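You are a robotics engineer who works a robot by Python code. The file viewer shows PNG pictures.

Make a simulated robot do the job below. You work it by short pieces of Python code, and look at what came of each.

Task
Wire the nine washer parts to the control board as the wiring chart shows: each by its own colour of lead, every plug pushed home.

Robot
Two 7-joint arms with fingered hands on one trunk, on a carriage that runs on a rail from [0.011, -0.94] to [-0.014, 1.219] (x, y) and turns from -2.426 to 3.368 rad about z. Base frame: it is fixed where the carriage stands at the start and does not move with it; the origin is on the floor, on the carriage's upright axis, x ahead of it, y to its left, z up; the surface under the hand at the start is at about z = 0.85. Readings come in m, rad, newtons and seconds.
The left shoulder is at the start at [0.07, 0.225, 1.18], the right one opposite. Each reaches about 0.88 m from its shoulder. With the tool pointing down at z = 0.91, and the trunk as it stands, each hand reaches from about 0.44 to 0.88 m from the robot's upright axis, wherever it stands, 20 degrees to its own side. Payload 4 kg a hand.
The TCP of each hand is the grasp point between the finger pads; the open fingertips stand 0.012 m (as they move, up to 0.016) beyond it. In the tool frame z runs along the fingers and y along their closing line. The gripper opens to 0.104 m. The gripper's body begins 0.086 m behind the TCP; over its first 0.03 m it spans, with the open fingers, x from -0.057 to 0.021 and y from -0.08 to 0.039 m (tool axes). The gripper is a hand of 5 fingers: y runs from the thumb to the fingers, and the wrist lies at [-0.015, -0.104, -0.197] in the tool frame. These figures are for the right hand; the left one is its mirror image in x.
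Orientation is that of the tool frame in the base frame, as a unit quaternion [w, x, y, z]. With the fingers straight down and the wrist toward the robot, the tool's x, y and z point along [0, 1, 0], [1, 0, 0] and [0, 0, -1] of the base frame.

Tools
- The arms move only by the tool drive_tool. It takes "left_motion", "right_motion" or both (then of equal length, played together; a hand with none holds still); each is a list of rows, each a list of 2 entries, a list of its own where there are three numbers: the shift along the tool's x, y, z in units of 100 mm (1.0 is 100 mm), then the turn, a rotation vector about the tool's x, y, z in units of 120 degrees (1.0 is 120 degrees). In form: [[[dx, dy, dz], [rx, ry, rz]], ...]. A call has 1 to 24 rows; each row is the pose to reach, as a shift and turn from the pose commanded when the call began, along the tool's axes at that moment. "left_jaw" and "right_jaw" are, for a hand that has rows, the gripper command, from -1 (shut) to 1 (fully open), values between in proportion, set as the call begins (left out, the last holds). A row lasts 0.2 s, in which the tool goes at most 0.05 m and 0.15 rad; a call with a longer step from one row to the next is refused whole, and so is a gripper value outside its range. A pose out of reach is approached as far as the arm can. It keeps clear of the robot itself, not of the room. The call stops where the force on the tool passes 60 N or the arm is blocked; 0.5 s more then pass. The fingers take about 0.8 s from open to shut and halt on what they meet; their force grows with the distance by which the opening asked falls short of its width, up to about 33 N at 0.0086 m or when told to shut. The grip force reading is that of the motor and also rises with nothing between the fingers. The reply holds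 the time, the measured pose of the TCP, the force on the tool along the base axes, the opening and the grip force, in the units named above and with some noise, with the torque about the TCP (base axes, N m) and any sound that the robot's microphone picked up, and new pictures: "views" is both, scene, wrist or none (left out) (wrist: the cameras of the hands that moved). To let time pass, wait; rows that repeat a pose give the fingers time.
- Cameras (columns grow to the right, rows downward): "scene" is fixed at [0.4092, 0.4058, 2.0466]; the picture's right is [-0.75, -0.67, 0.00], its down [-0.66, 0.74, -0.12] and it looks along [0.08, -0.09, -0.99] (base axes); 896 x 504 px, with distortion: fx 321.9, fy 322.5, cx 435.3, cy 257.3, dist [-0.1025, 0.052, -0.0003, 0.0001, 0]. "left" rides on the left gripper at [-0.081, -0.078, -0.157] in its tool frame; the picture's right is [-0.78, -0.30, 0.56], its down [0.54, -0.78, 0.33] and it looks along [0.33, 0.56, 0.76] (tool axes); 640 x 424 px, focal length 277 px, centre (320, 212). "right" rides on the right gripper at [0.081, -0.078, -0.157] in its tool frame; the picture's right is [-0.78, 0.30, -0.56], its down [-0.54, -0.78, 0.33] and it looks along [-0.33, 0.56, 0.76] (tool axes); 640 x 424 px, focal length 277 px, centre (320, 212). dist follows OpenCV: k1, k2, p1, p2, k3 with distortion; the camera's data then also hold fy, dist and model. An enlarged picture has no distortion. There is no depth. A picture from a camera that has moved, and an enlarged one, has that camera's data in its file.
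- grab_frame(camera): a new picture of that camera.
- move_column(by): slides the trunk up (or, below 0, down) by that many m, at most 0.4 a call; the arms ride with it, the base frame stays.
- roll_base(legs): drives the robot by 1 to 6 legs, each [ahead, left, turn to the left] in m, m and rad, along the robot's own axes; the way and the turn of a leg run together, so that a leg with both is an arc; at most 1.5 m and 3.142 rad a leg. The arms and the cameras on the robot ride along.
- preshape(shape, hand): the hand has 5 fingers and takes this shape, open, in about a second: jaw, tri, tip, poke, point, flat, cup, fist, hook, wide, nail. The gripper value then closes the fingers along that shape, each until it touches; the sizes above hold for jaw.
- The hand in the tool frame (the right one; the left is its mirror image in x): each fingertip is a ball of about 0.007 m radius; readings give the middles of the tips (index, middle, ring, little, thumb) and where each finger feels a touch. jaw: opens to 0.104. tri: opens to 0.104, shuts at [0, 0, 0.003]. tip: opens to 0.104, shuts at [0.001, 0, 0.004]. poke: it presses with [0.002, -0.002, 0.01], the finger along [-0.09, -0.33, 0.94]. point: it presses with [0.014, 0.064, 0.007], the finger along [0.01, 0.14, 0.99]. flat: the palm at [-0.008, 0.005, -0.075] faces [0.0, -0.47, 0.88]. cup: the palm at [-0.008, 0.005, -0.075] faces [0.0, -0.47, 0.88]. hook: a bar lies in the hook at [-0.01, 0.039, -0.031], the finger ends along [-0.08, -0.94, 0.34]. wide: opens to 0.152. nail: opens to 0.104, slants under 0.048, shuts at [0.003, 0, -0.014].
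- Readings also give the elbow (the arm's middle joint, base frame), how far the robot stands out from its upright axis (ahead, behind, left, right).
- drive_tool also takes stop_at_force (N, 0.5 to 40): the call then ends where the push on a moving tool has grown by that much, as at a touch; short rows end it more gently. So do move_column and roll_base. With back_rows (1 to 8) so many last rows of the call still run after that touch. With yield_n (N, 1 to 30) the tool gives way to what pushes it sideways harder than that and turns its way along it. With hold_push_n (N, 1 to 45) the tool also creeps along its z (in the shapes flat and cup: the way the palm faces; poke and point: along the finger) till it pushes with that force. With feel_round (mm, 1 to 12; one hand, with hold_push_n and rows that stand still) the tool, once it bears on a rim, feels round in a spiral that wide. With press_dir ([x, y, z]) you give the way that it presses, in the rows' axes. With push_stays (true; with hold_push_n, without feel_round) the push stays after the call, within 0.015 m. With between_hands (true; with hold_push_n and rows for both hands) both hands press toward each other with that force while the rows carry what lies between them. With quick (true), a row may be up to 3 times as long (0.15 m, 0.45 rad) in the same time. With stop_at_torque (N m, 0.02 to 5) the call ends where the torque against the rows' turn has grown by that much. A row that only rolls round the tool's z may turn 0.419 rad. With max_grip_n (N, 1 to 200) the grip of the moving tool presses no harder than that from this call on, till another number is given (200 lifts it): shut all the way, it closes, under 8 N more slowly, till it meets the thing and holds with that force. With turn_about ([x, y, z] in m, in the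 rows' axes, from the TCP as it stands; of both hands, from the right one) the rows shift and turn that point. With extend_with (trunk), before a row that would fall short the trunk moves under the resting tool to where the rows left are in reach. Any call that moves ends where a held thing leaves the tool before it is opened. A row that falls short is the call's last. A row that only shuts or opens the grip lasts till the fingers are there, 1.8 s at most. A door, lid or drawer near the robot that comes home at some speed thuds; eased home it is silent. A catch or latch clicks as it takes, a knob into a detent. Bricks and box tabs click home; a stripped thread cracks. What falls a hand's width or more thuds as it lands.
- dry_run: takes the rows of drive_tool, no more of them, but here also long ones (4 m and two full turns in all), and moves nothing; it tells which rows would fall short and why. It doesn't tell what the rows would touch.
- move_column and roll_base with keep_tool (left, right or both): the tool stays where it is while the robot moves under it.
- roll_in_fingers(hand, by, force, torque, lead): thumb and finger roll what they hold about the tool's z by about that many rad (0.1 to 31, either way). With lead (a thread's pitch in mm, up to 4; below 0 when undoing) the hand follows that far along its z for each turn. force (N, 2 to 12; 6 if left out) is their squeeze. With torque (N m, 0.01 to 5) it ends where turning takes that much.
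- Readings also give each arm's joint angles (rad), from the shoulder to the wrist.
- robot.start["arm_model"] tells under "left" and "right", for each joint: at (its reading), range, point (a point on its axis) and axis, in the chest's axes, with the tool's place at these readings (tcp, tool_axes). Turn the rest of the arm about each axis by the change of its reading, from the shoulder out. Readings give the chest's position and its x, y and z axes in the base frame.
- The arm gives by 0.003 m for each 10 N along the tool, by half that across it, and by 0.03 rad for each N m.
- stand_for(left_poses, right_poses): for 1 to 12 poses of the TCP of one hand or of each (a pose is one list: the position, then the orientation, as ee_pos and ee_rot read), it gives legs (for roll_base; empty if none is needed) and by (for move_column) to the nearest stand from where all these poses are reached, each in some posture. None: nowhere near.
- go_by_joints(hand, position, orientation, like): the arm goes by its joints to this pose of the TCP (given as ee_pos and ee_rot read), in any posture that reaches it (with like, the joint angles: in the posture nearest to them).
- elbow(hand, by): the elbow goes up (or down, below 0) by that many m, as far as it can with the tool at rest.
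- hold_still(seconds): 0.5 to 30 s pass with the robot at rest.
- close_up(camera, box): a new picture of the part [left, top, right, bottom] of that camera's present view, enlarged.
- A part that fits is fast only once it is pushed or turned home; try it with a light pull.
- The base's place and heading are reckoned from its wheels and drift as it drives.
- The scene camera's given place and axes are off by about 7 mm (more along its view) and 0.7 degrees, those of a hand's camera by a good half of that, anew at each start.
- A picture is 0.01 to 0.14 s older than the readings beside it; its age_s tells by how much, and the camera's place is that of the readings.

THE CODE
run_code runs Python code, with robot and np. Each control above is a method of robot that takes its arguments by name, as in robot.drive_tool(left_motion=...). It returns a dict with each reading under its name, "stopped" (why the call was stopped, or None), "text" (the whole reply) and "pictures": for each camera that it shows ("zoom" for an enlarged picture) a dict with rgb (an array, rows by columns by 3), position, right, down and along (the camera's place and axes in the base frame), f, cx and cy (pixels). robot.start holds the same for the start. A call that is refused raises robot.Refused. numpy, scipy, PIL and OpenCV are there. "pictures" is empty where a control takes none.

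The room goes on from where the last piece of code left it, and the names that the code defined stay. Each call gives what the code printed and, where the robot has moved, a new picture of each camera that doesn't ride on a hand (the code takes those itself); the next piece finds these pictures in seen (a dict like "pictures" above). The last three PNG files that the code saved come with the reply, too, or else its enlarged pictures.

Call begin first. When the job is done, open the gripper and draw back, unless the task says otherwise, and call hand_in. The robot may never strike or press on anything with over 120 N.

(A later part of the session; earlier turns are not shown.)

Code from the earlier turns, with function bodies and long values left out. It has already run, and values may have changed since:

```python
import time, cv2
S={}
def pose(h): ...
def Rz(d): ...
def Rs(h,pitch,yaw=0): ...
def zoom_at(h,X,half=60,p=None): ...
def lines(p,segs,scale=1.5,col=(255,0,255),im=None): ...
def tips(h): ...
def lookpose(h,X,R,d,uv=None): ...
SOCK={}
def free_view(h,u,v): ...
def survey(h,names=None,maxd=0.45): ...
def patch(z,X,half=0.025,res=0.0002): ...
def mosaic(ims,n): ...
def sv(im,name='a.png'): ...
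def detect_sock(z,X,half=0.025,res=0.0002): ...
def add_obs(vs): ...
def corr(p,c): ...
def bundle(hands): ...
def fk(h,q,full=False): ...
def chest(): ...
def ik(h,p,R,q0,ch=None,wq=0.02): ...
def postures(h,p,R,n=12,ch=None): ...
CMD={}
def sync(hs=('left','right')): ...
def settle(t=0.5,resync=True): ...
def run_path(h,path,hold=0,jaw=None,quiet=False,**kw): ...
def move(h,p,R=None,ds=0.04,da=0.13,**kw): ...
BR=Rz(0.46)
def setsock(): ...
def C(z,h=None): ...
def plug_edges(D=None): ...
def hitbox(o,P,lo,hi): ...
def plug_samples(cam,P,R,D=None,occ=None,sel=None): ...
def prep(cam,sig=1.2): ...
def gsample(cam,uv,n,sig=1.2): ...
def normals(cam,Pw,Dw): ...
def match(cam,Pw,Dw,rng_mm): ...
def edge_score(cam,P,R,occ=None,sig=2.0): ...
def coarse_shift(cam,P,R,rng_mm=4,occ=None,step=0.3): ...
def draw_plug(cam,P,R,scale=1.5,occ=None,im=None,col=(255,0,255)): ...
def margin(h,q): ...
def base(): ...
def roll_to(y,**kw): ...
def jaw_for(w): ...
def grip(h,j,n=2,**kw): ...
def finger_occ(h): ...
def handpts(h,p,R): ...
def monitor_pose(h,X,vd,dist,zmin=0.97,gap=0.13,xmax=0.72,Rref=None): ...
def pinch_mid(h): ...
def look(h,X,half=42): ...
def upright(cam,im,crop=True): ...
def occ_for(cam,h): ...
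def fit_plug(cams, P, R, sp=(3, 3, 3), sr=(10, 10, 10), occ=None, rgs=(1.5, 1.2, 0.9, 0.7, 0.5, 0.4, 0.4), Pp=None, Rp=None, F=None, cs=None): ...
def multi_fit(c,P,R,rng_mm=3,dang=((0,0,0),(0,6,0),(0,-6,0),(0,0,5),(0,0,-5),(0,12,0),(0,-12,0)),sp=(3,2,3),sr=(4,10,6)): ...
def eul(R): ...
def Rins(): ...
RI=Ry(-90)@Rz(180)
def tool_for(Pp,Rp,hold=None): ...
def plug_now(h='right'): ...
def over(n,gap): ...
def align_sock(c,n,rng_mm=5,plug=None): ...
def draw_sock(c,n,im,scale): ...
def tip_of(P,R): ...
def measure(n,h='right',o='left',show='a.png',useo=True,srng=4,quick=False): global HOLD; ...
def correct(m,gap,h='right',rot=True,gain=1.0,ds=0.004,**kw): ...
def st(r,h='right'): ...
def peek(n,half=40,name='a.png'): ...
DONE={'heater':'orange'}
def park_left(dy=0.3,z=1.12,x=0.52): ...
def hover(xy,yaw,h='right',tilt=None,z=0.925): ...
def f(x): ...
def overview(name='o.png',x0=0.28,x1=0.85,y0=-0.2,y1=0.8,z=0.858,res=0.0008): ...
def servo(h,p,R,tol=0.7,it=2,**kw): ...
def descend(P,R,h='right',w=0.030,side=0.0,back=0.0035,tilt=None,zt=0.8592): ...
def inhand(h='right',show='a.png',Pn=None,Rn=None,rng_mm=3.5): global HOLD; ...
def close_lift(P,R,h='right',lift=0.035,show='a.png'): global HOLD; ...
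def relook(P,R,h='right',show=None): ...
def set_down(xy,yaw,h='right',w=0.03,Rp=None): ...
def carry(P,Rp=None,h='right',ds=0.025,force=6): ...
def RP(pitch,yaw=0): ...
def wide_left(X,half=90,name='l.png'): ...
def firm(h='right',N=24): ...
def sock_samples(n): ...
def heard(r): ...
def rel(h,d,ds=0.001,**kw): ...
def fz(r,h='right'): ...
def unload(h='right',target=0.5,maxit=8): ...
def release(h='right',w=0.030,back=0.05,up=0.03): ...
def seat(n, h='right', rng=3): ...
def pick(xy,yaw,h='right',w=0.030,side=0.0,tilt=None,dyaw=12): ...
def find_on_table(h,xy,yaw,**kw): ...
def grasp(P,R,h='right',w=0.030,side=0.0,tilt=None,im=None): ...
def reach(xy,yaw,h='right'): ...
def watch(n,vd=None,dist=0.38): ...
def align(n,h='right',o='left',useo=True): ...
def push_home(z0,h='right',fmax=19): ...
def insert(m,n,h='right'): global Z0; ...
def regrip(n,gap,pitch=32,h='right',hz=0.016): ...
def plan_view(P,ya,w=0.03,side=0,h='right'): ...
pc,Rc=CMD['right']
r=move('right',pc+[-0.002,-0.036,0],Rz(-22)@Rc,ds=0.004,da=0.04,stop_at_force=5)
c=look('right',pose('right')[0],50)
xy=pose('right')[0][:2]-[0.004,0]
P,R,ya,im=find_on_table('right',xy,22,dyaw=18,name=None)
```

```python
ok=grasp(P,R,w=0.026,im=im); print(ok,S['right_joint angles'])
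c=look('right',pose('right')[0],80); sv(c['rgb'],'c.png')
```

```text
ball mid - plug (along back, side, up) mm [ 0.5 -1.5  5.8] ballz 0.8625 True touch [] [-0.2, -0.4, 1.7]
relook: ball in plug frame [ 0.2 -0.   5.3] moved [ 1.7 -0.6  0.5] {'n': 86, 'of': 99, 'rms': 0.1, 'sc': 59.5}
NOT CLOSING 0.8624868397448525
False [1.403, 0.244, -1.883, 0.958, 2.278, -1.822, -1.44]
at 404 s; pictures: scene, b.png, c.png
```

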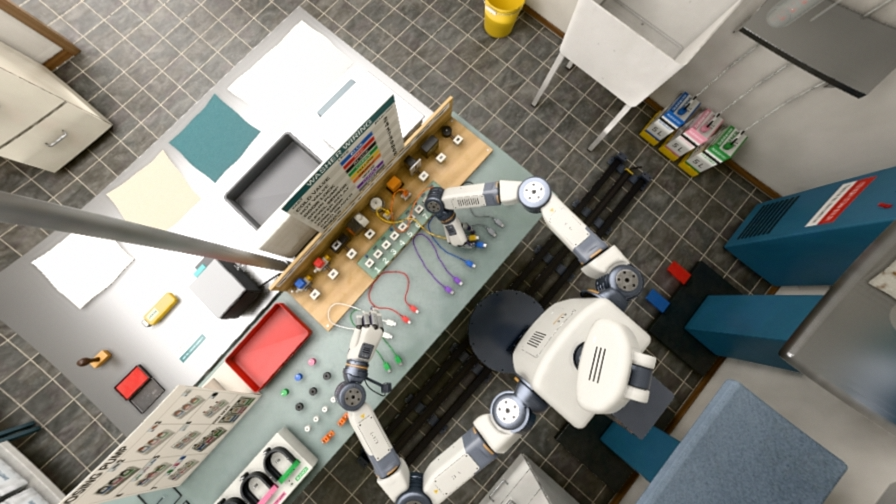

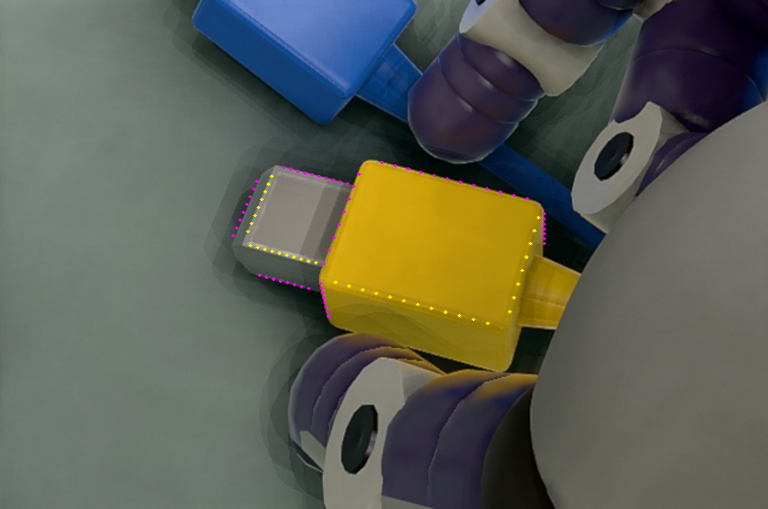

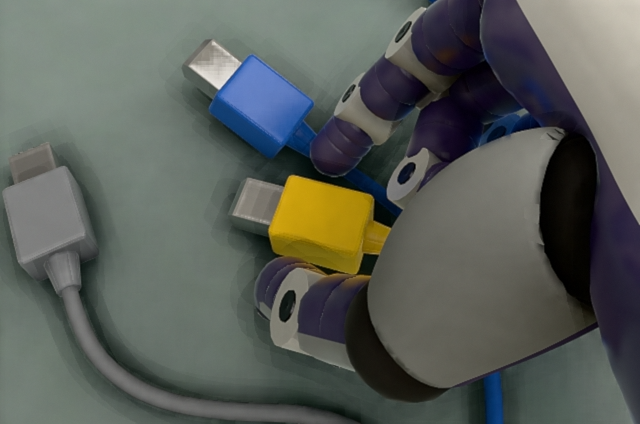

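```python
P,R=LASTP
for w in [0.036,0.046,0.058]: r=grip('right',jaw_for(w),n=2)
st(r); rel('right',[0,0,0.02],ds=0.007); grip('right',jaw_for(0.026),n=3)
P,R=relook(P,R,show='c.png')
ok=grasp(P,R,w=0.026); print(ok)
```

```text
pos [0.4642, 0.1443, 0.8645] F [-0.9, 1.2, 0.9] [-0.15, -0.46, 0.95] M [0.02, 0.05, 0.02] w 0.0594 0.1 []
relook: ball in plug frame [-1.2  0.5 24.8] moved [-1.1 -0.7  0.5] {'n': 61, 'of': 62, 'rms': 0.09, 'sc': 44.5}
ball mid - plug (along back, side, up) mm [ 2.1 -0.5  2.4] ballz 0.8602 True touch [4] [0.0, -0.6, 0.0]
relook: ball in plug frame [-3.2  0.1  3.3] moved [-0.4 -1.1 -1. ] {'n': 92, 'of': 104, 'rms': 0.096, 'sc': 62.7}
in hand: ball in plug frame mm [-2.  -1.1  3.9] axis in tool [ 0.767 -0.022  0.641] wide [-0.023 -1.    -0.007] {'n': 64, 'of': 83, 'rms': 0.092, 'sc': 48.4} w 0.0131 11.5
True
at 420 s; pictures: scene, c.png, b.png
```

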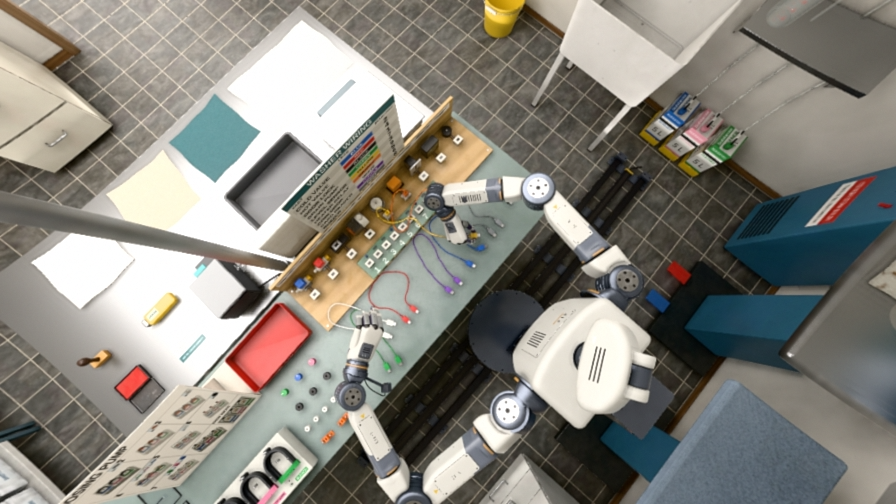

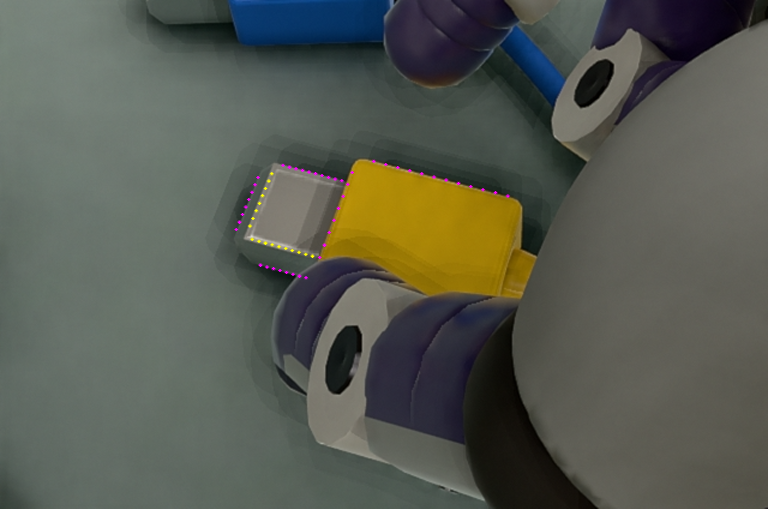

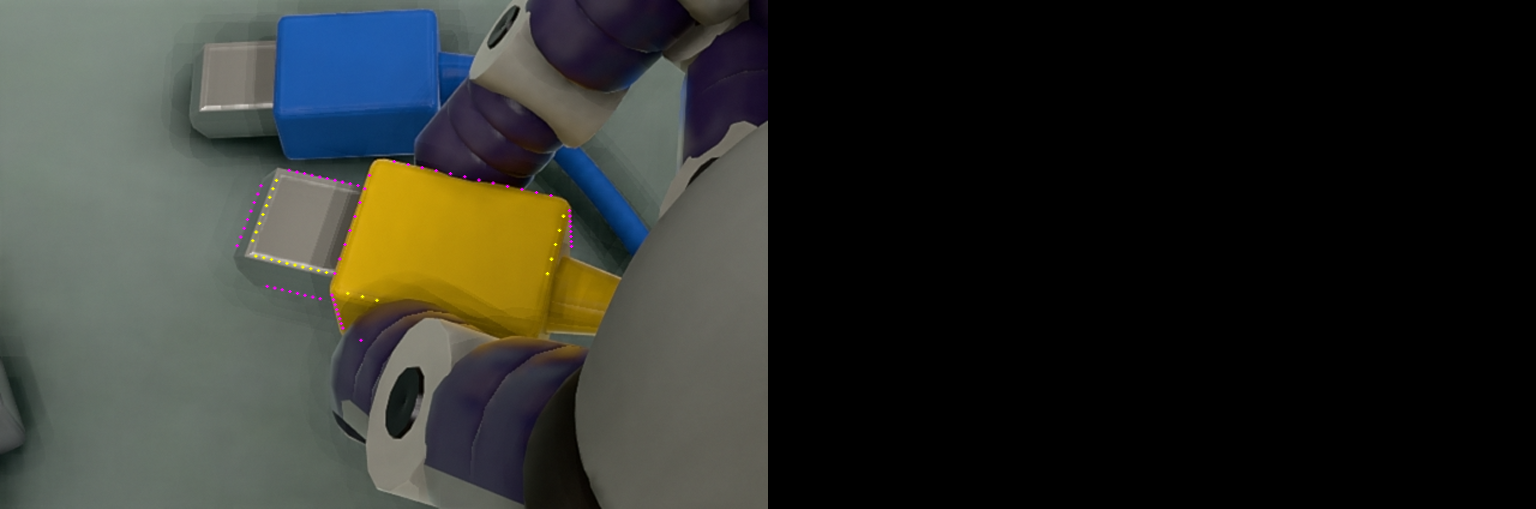

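```python
carry([0.49,0.16,1.0],RP(15,20),force=None); carry([0.52,0.17,1.08],RP(45,0),force=None)
roll_to(0.46)
carry([0.58,0.382,1.07],RP(90,0),force=None)
n='p3'; carry(over(n,0.12),BR@RI,force=None); carry(over(n,0.06),BR@RI,force=None)
watch(n); overview(y0=-0.1,y1=0.7); wide_left(SOCK[n]+[0.03,0,0.04],110)
```

```text
monitor (0, -30, 40) [0.7127 0.5971 1.0316] [ 1.2   0.75 -1.15  1.32 -0.86  0.6   1.48]
at 436 s; pictures: scene, o.png, l.png
```

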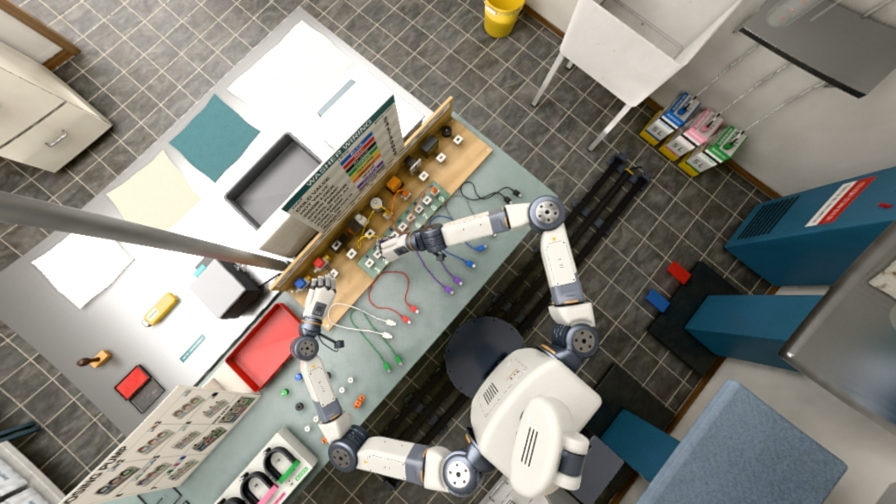

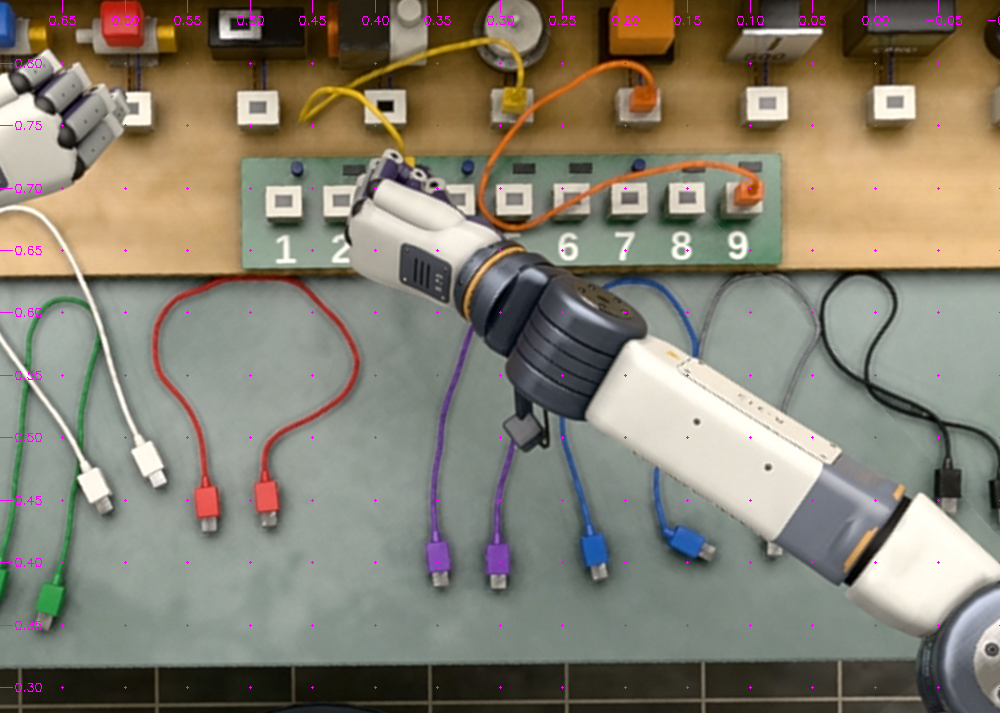

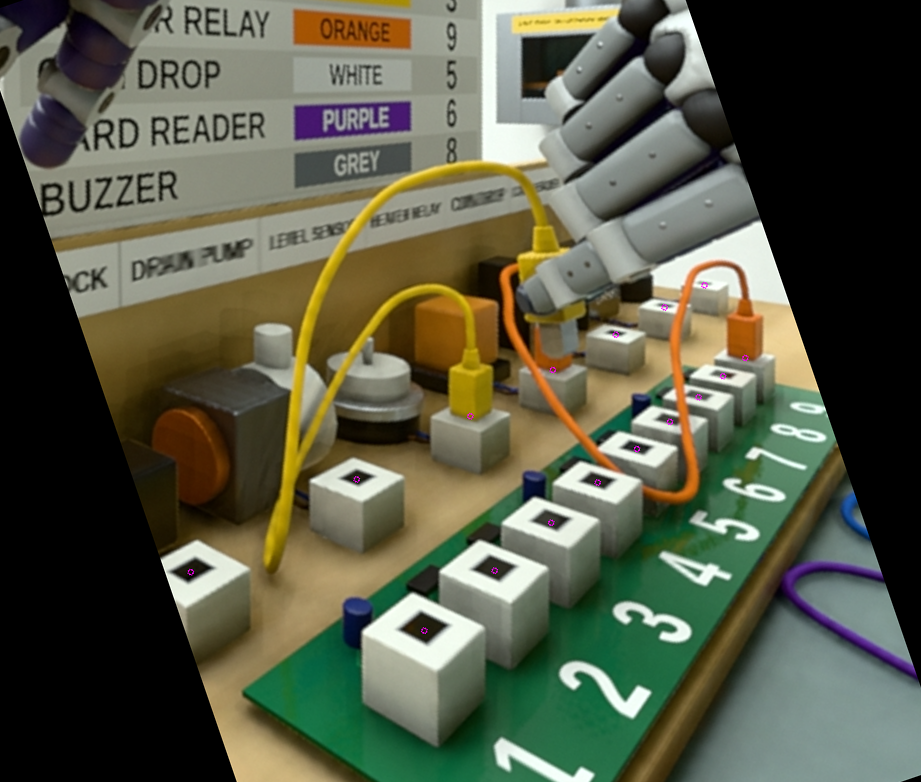

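```python
def push_home(z0,h='right',fmax=17):
    snap=False; F=np.zeros(3)
    for i in range(8):
        lat=np.clip(F[:2]*0.0004,-0.0012,0.0012)*(np.abs(F[:2])>0.8)
        dz=0.007 if i==0 else min(0.004,max(0.002,(fmax+1-F[2])*0.0006))
        r=rel(h,[lat[0],lat[1],-dz],hold=3,stop_at_force=max(6,27-F[2]),quiet=True); F=np.array(r.get(h+'_mean force') or r[h+'_wrist_force']); snap|=bool(heard(r))
        dep=(z0-pose(h)[0][2])*1000; T=np.array(S[h+'_fingertips']); dx=(T[4,0]-T[0,0])*1000
        print('  push depth',round(dep,1),'F',F,'thumb dx',round(dx,1),heard(r),'STOP' if r['stopped'] else '')
        if r['stopped'] or F[2]>=fmax or (snap and F[2]>11) or abs(dx)>4: break
    return snap,dep
def good(m): return np.abs(m['e'][:2]).max()<1.3 and np.abs(m['ea']).max()<3 and m['info']['n']>=85 and 3.5<m['e'][2]<6.5 and min(s for d,s in m['ds'])>0.09
m=align(n)
if good(m): print(insert(m,n)); peek(n,name='c.png')
```

```text
in hand: ball in plug frame mm [-1.7  0.2  2.3] axis in tool [ 0.845 -0.02   0.534] wide [ 0.001 -0.999 -0.039] {'n': 74, 'of': 87, 'rms': 0.073, 'sc': 55.7} w 0.0128 10.8
p3 tip off mm [ 0.56 -0.5  15.02] ang [-1.  -0.8 -0.4] {'n': 103, 'of': 135, 'rms': 0.083, 'sc': 79.7, 't': np.float64(0.0)} sock [([0.1, -0.6, -2.1], 0.22), ([0.3, 0.3, 0.7], 0.22)]
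p3 tip off mm [0.7  0.99 2.96] ang [ 3.6 -0.6  1.5] {'n': 119, 'of': 145, 'rms': 0.097, 'sc': 84.0, 't': np.float64(2.0)} sock [([-0.0, -0.1, -0.5], 0.17), ([0.3, 0.2, 0.8], 0.17)]
at 440 s; pictures: scene, b.png, a.png
```

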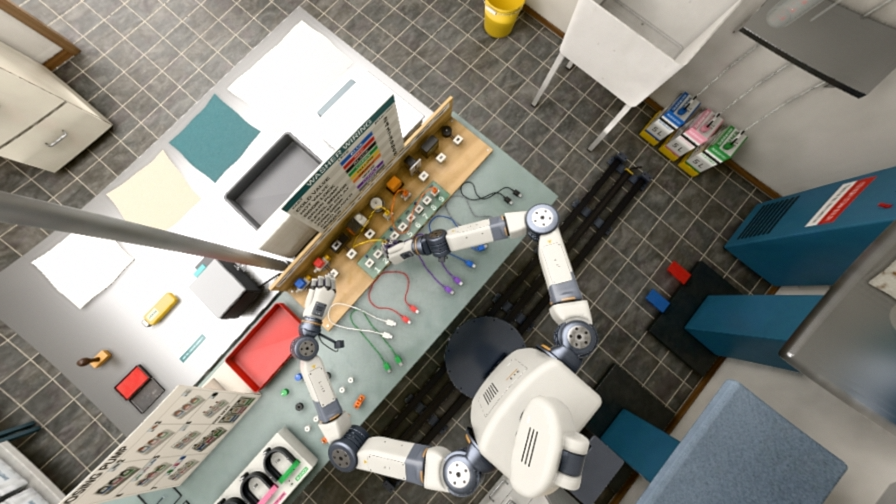

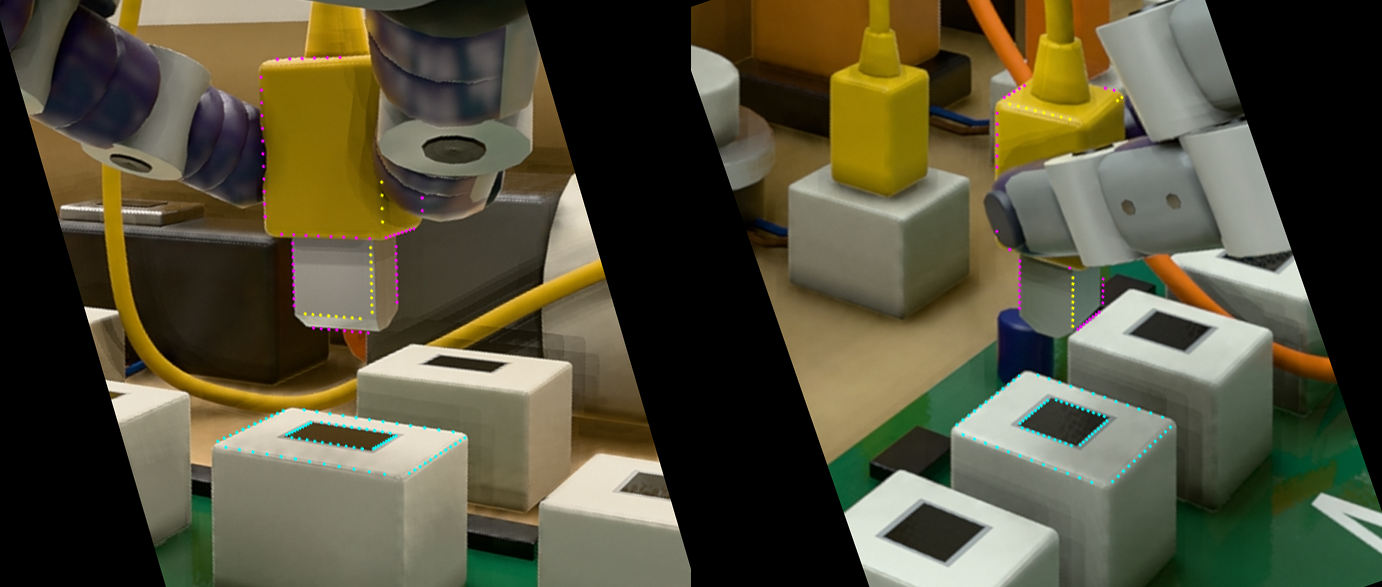

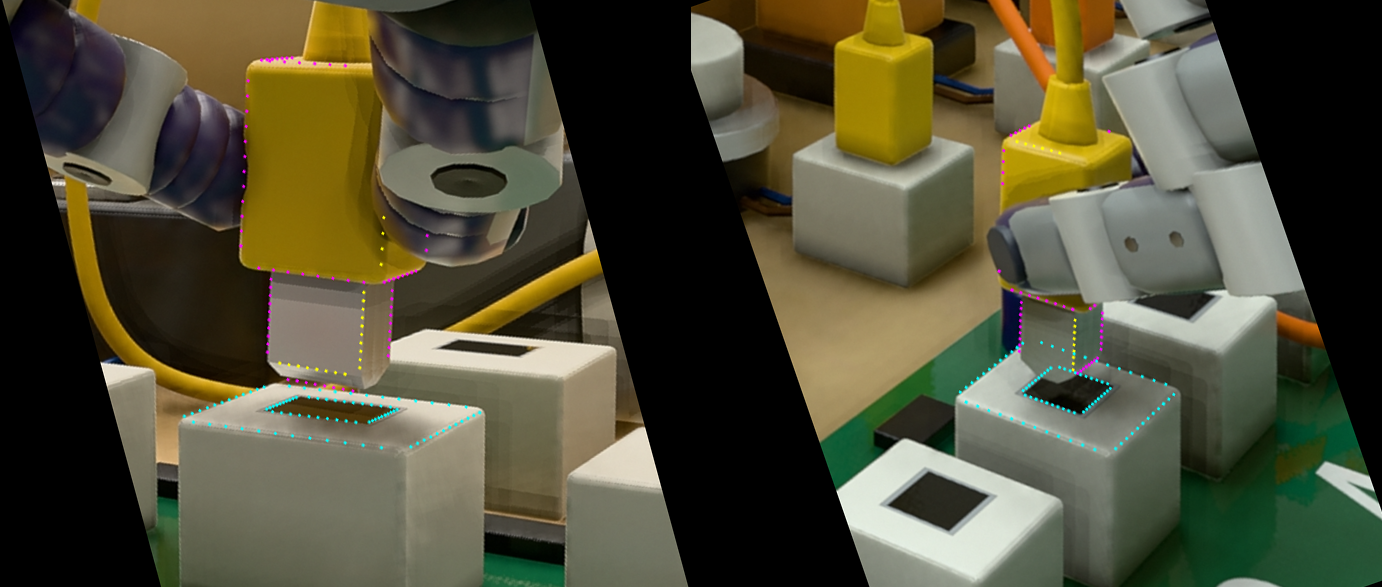

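```python
def good(m): return np.abs(m['e'][:2]).max()<1.3 and np.abs(m['ea']).max()<3 and m['info']['n']>=85 and 2<m['e'][2]<7.5 and min(s for d,s in m['ds'])>0.09
def refine(m,n,h='right',o='left',it=3):
    for i in range(it):
        if good(m) or np.abs(m['e'][:2]).max()>4 or np.abs(m['ea']).max()>8 or m['info']['n']<70: break
        m['ea']=m['ea']*0.7; correct(m,0.005,h,gain=0.9); settle(resync=False); m=measure(n,h,o,quick=True)
    return m
m=refine(m,n)
if good(m): print(insert(m,n)); peek(n,name='c.png')
```

```text
p3 tip off mm [-0.45 -0.56  6.45] ang [-1.4 -0.3 -0.2] {'n': 128, 'of': 144, 'rms': 0.091, 'sc': 90.7, 't': np.float64(1.0)} sock [([0.3, -0.7, -1.6], 0.21), ([0.3, 0.3, 0.7], 0.19)]
pos [0.6768, 0.385, 0.9086] F [-0.4, -0.8, 1.6] None M [-0.02, 0.03, 0.0] w 0.01 23.9 []
entered 9.0
  push depth 11.0 F [-1.23 -0.76  8.81] thumb dx -2.1 [] 
  push depth 11.3 F [-0.98 -1.39 12.77] thumb dx -2.4 [] 
  push depth 14.6 F [-0.55 -0.67 10.67] thumb dx -0.7 ['heard: snap'] 
  push depth 15.4 F [ 1.59 -1.66 15.94] thumb dx -1.2 [] 
(True, np.float64(15.40000000000008))
at 453 s; pictures: scene, a.png, c.png
```

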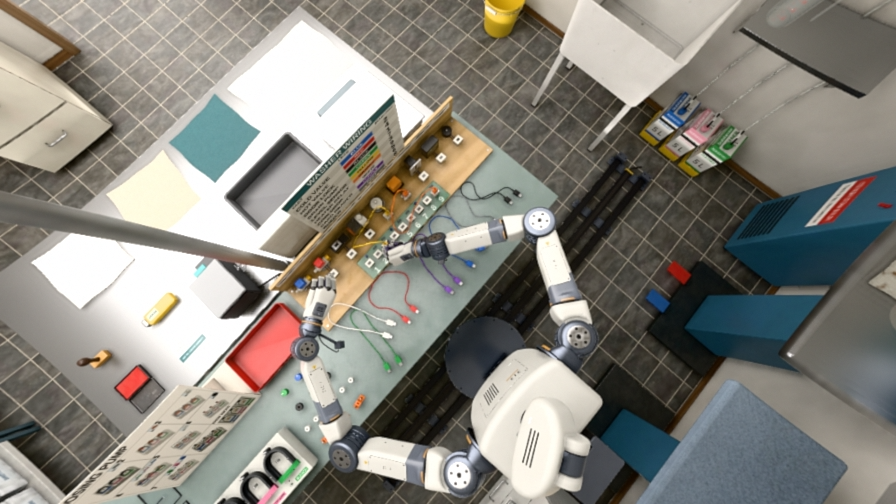

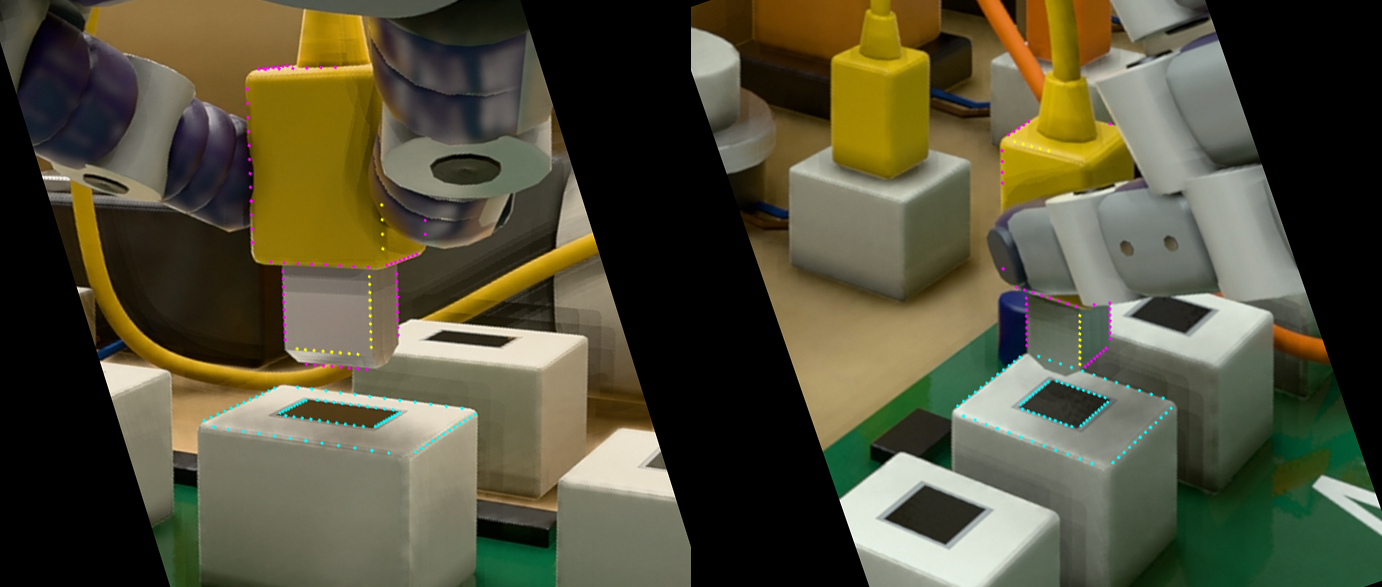

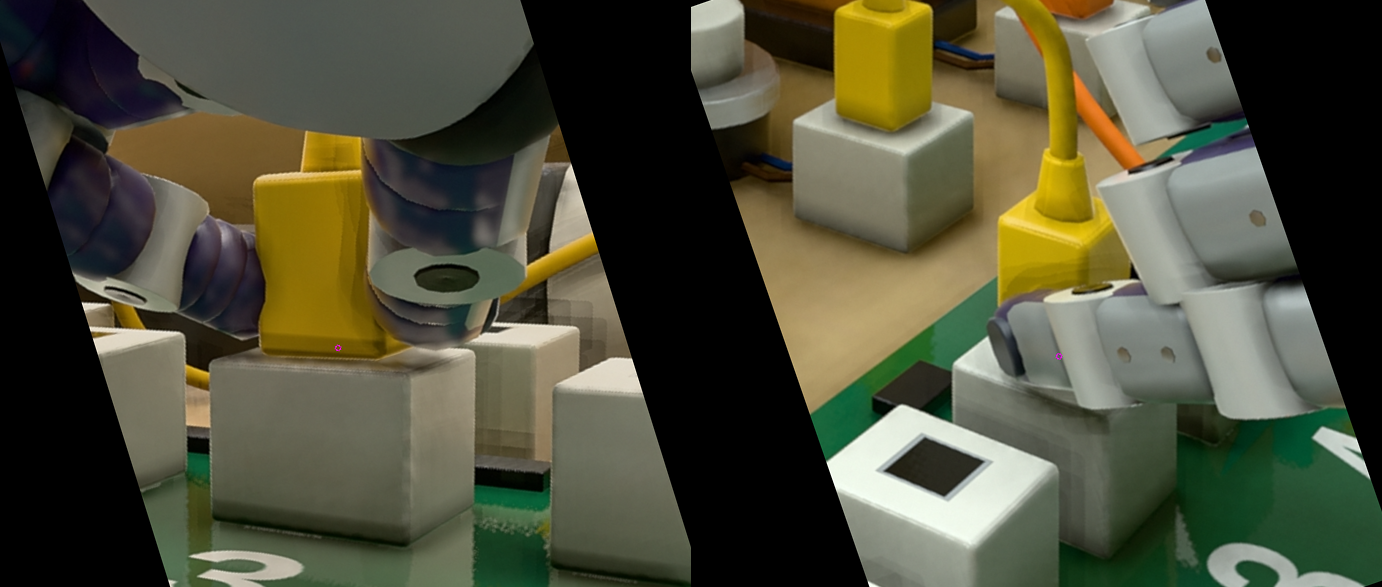

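```python
def finish(n,col):
    unload(target=1.5); release(); DONE[n]=col
    sv(mosaic([seat(n,'right'),seat(n,'left')],2),'a.png')
finish('p3','yellow'); wide_left(SOCK['drain']+[-0.02,0,0.02],100)
park_left(dy=0.27,x=0.45,z=1.15); move('right',[0.55,0.30,1.08],Rs('right',10)); roll_to(0.60); overview(y0=0.0,y1=0.9); print(S['left_elbow'],S['left_ee_pos'])
```

```text
unload 0.9024 9.5 []
  unload 0.9029 5.6 []
  unload 0.9025 1.73 []
p3 seat: plug offset mm [-0.1  0.2  0.1] {'n': 63, 'of': 78, 'rms': 0.082, 'sc': 48.6} 0.13
p3 seat: plug offset mm [-0.4 -0.2  0.4] {'n': 57, 'of': 73, 'rms': 0.08, 'sc': 43.5} 0.16
[0.0404, 1.1678, 1.2142] [0.4503, 0.8709, 1.1501]
at 472 s; pictures: scene, a.png, l.png, o.png
```

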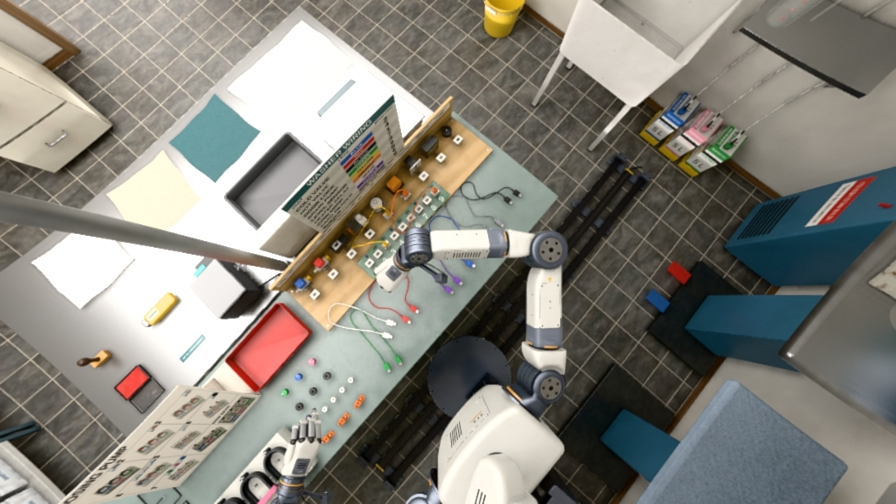

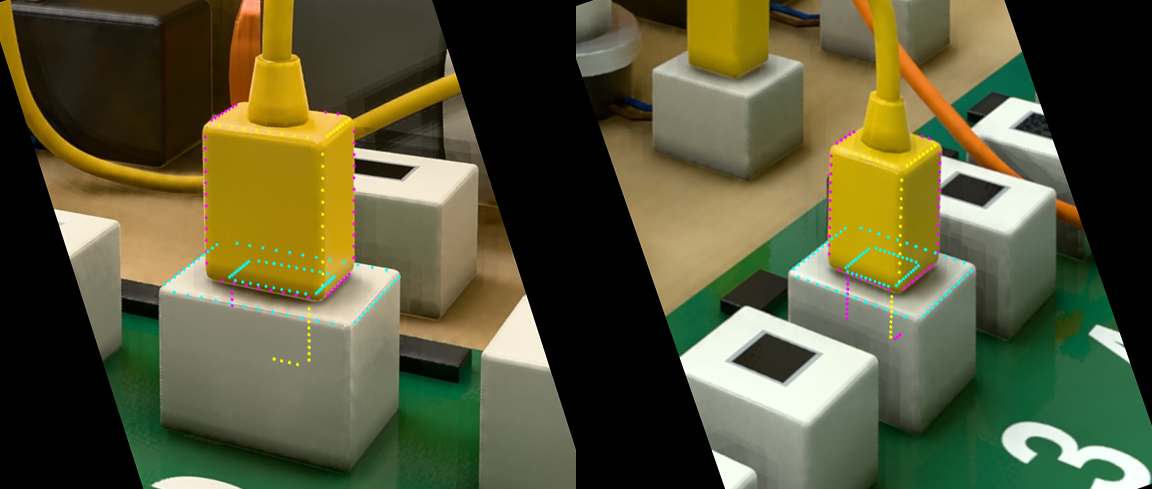

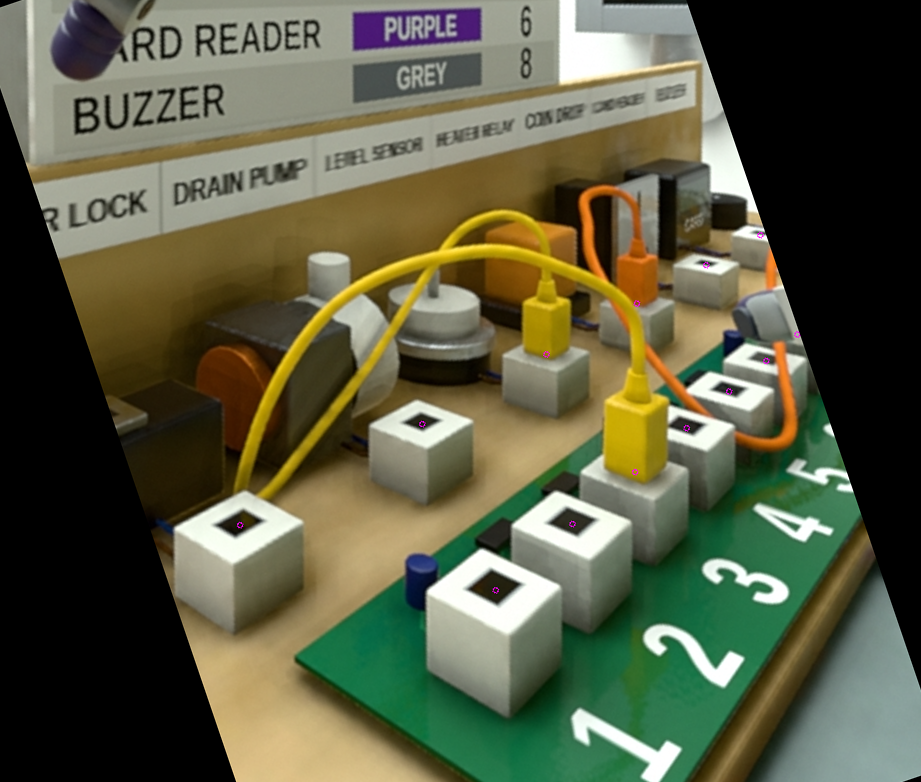

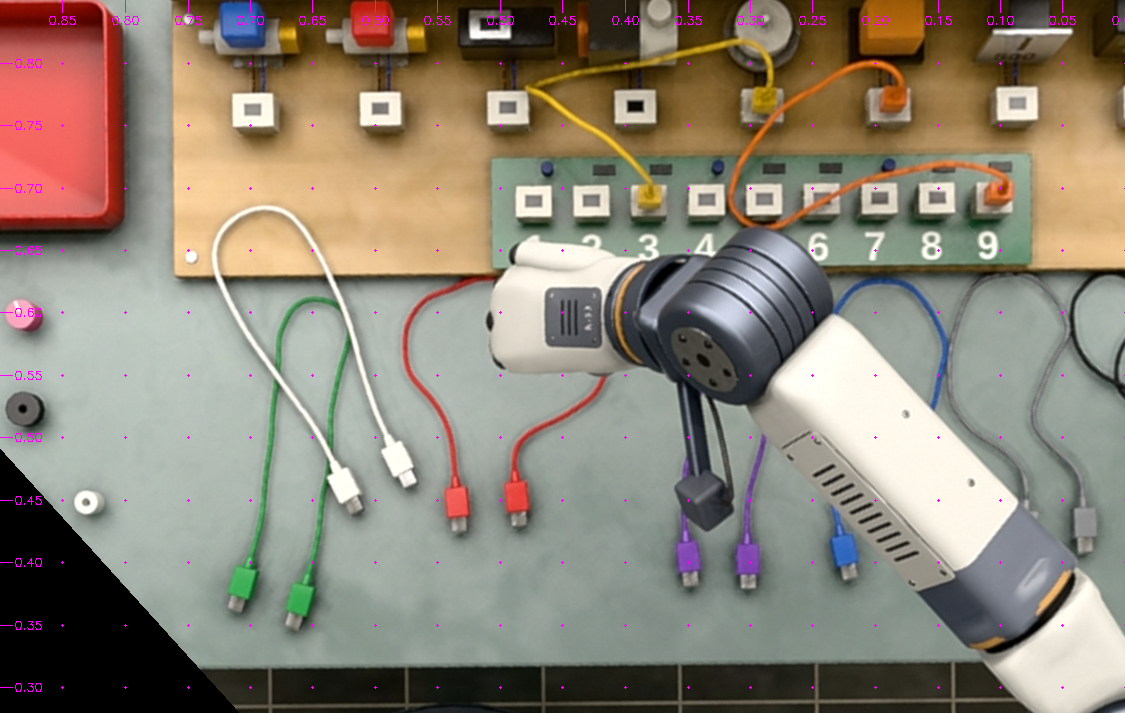

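```python
reach([0.462,0.625],27); hover([0.462,0.625],27)
P,R,ya,im=find_on_table('right',[0.462,0.625],27,name=None); sv(mosaic([im,plan_view(P,ya,0.026)],2)); print(S['right_joint angles'])
```

```text
every row is in reach
OFF right [ 0.2916 -0.7535 12.6   ] [ 0.0299 -0.0799  0.0183]
plug [0.4584 0.6221 0.8561] yaw 33.0 [-147.    0.    0.] {'n': 0, 'of': 0, 'rms': 9, 'sc': 0.0} 0.003
[1.414, -0.274, -1.691, 0.188, 2.332, -1.958, -1.246]
at 476 s; pictures: scene, a.png
```

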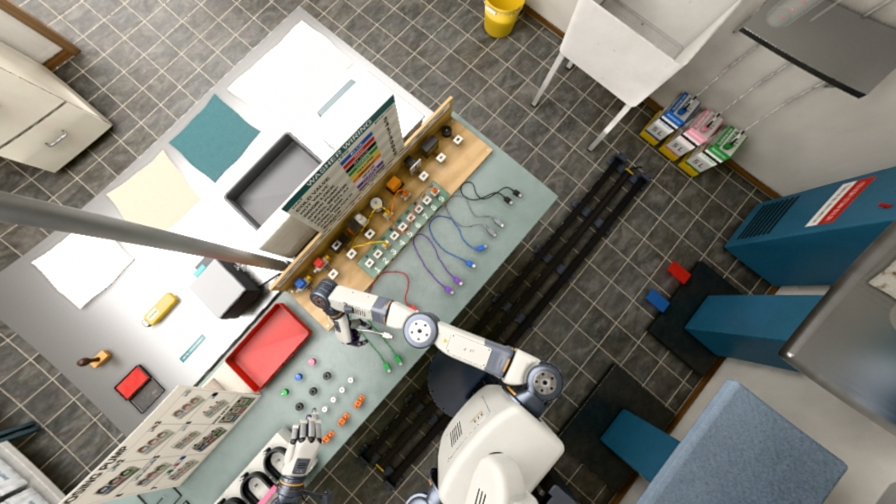

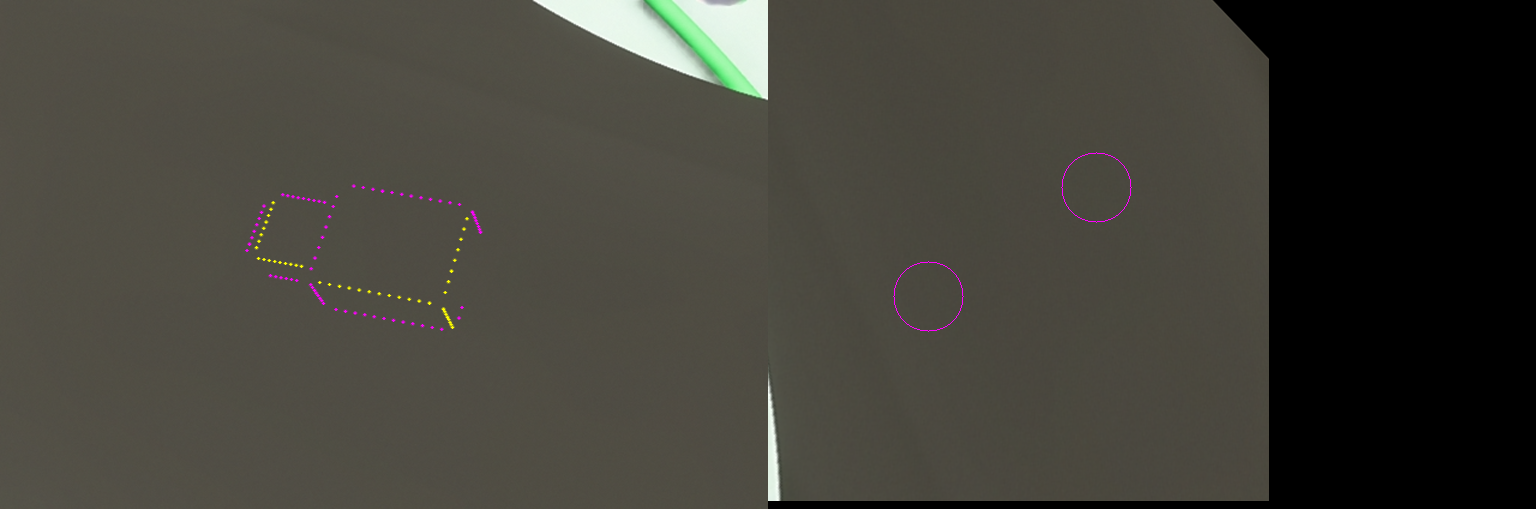

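```python
move('right',[0.47,0.55,1.02],Rs('right',-20,10)); print(S['right_joint angles'])
for yb in [0.66,0.72,0.78]:
    ch=(np.array([-0.009,yb,1.19]),np.eye(3))
    for p in ([0.505,0.655,0.925],[0.462,0.625,0.862]):
        q,e,ea,pts=ik('right',p,Rs('right',-38,27),np.array([1.1,0.5,-1.3,1.4,2.1,-1.5,-0.9]),ch,wq=0.1); print(yb,q.round(2),round(e,1))
roll_to(0.76); print(S['left_elbow'],S['left_ee_pos'],S['chest position'])
reach([0.462,0.625],27); hover([0.462,0.625],27)
P,R,ya,im=find_on_table('right',[0.462,0.625],27,name=None); sv(mosaic([im,plan_view(P,ya,0.026)],2)); print(S['right_joint angles'])
```

```text
[1.573, 0.571, -1.543, 1.506, 2.257, -1.367, -0.742]
0.66 [ 1.39 -0.05 -1.62  0.5   2.27 -1.89 -1.19] 0.1
0.66 [ 1.28  0.16 -1.61  0.86  2.2  -1.72 -1.12] 0.0
0.72 [ 1.41  0.13 -1.68  0.69  2.31 -1.87 -1.2 ] 0.1
0.72 [ 1.3   0.3  -1.65  0.96  2.22 -1.73 -1.17] 0.0
0.78 [ 1.44  0.27 -1.74  0.78  2.34 -1.88 -1.26] 0.1
0.78 [ 1.32  0.42 -1.71  1.01  2.24 -1.75 -1.25] 0.0
[0.0381, 1.3256, 1.2131] [0.4476, 1.0278, 1.1511] [-0.0088, 0.7595, 1.1868]
every row is in reach
plug [0.4575 0.6235 0.8567] yaw 26.3 [-153.7    0.6    1. ] {'n': 100, 'of': 108, 'rms': 0.077, 'sc': 69.7} 0.13
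[1.403, 0.26, -1.618, 0.799, 2.26, -1.89, -1.19]
at 484 s; pictures: scene, a.png
```

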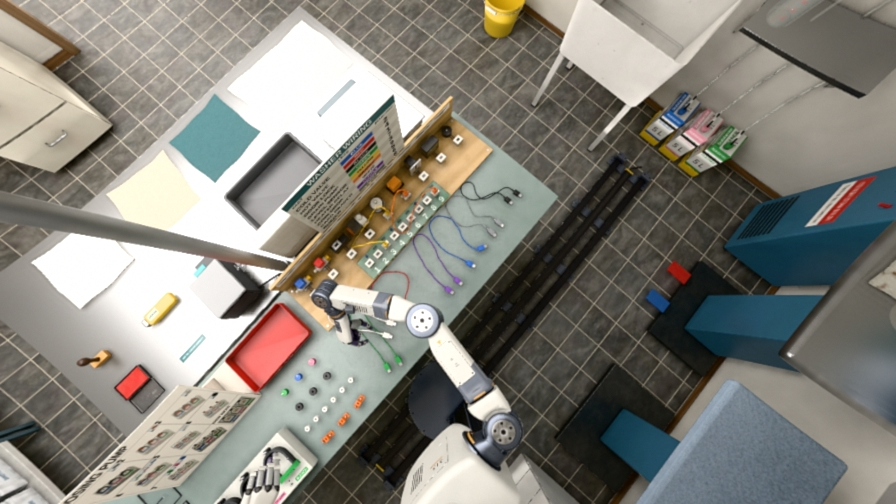

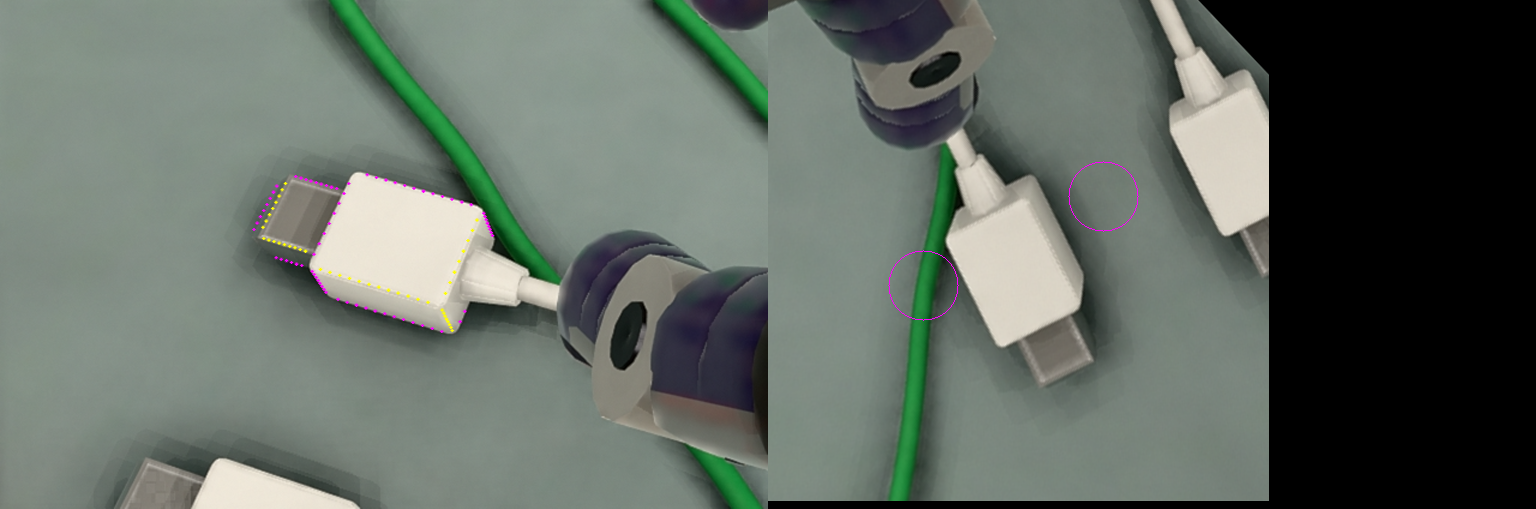

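```python
def spread(P,R,wmax=0.05,h='right',w=0.026):
    for ww in np.linspace(w+0.008,wmax,3): r=grip(h,jaw_for(ww),n=2)
    rel(h,[0,0,0.02],ds=0.007); grip(h,jaw_for(w),n=3)
    return relook(P,R,h,show='c.png')
ok=grasp(P,R,w=0.026,im=im); print(ok)
if not ok:
    P,R=spread(*LASTP,wmax=0.046); ok=grasp(P,R,w=0.026,im=im); print(ok)
```

```text
ball mid - plug (along back, side, up) mm [1.9 1.5 3.8] ballz 0.8605 True touch [] [-0.4, 0.1, 1.1]
relook: ball in plug frame [-2.6 -0.8  2.6] moved [-0.9  0.3  1.2] {'n': 94, 'of': 101, 'rms': 0.074, 'sc': 63.4}
in hand: ball in plug frame mm [-0.9  0.1  2. ] axis in tool [ 0.743 -0.11   0.661] wide [-0.081 -0.994 -0.075] {'n': 32, 'of': 49, 'rms': 0.106, 'sc': 21.1} w 0.0073 23.7
False
relook: ball in plug frame [ 0.2  0.1 59.6] moved [ 2.7  0.1 -1.3] {'n': 10, 'of': 14, 'rms': 0.051, 'sc': 8.9}
ball mid - plug (along back, side, up) mm [1.  0.3 4.5] ballz 0.8611 True touch [] [0.2, -0.3, 1.0]
relook: ball in plug frame [-3.   0.6  3. ] moved [-2.2 -0.1  1.4] {'n': 94, 'of': 104, 'rms': 0.07, 'sc': 65.7}
in hand: ball in plug frame mm [-4.9 -1.   4.1] axis in tool [ 0.749 -0.022  0.662] wide [-0.013 -1.    -0.019] {'n': 73, 'of': 88, 'rms': 0.081, 'sc': 46.5} w 0.0103 23.9
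True
at 512 s; pictures: scene, c.png, b.png
```

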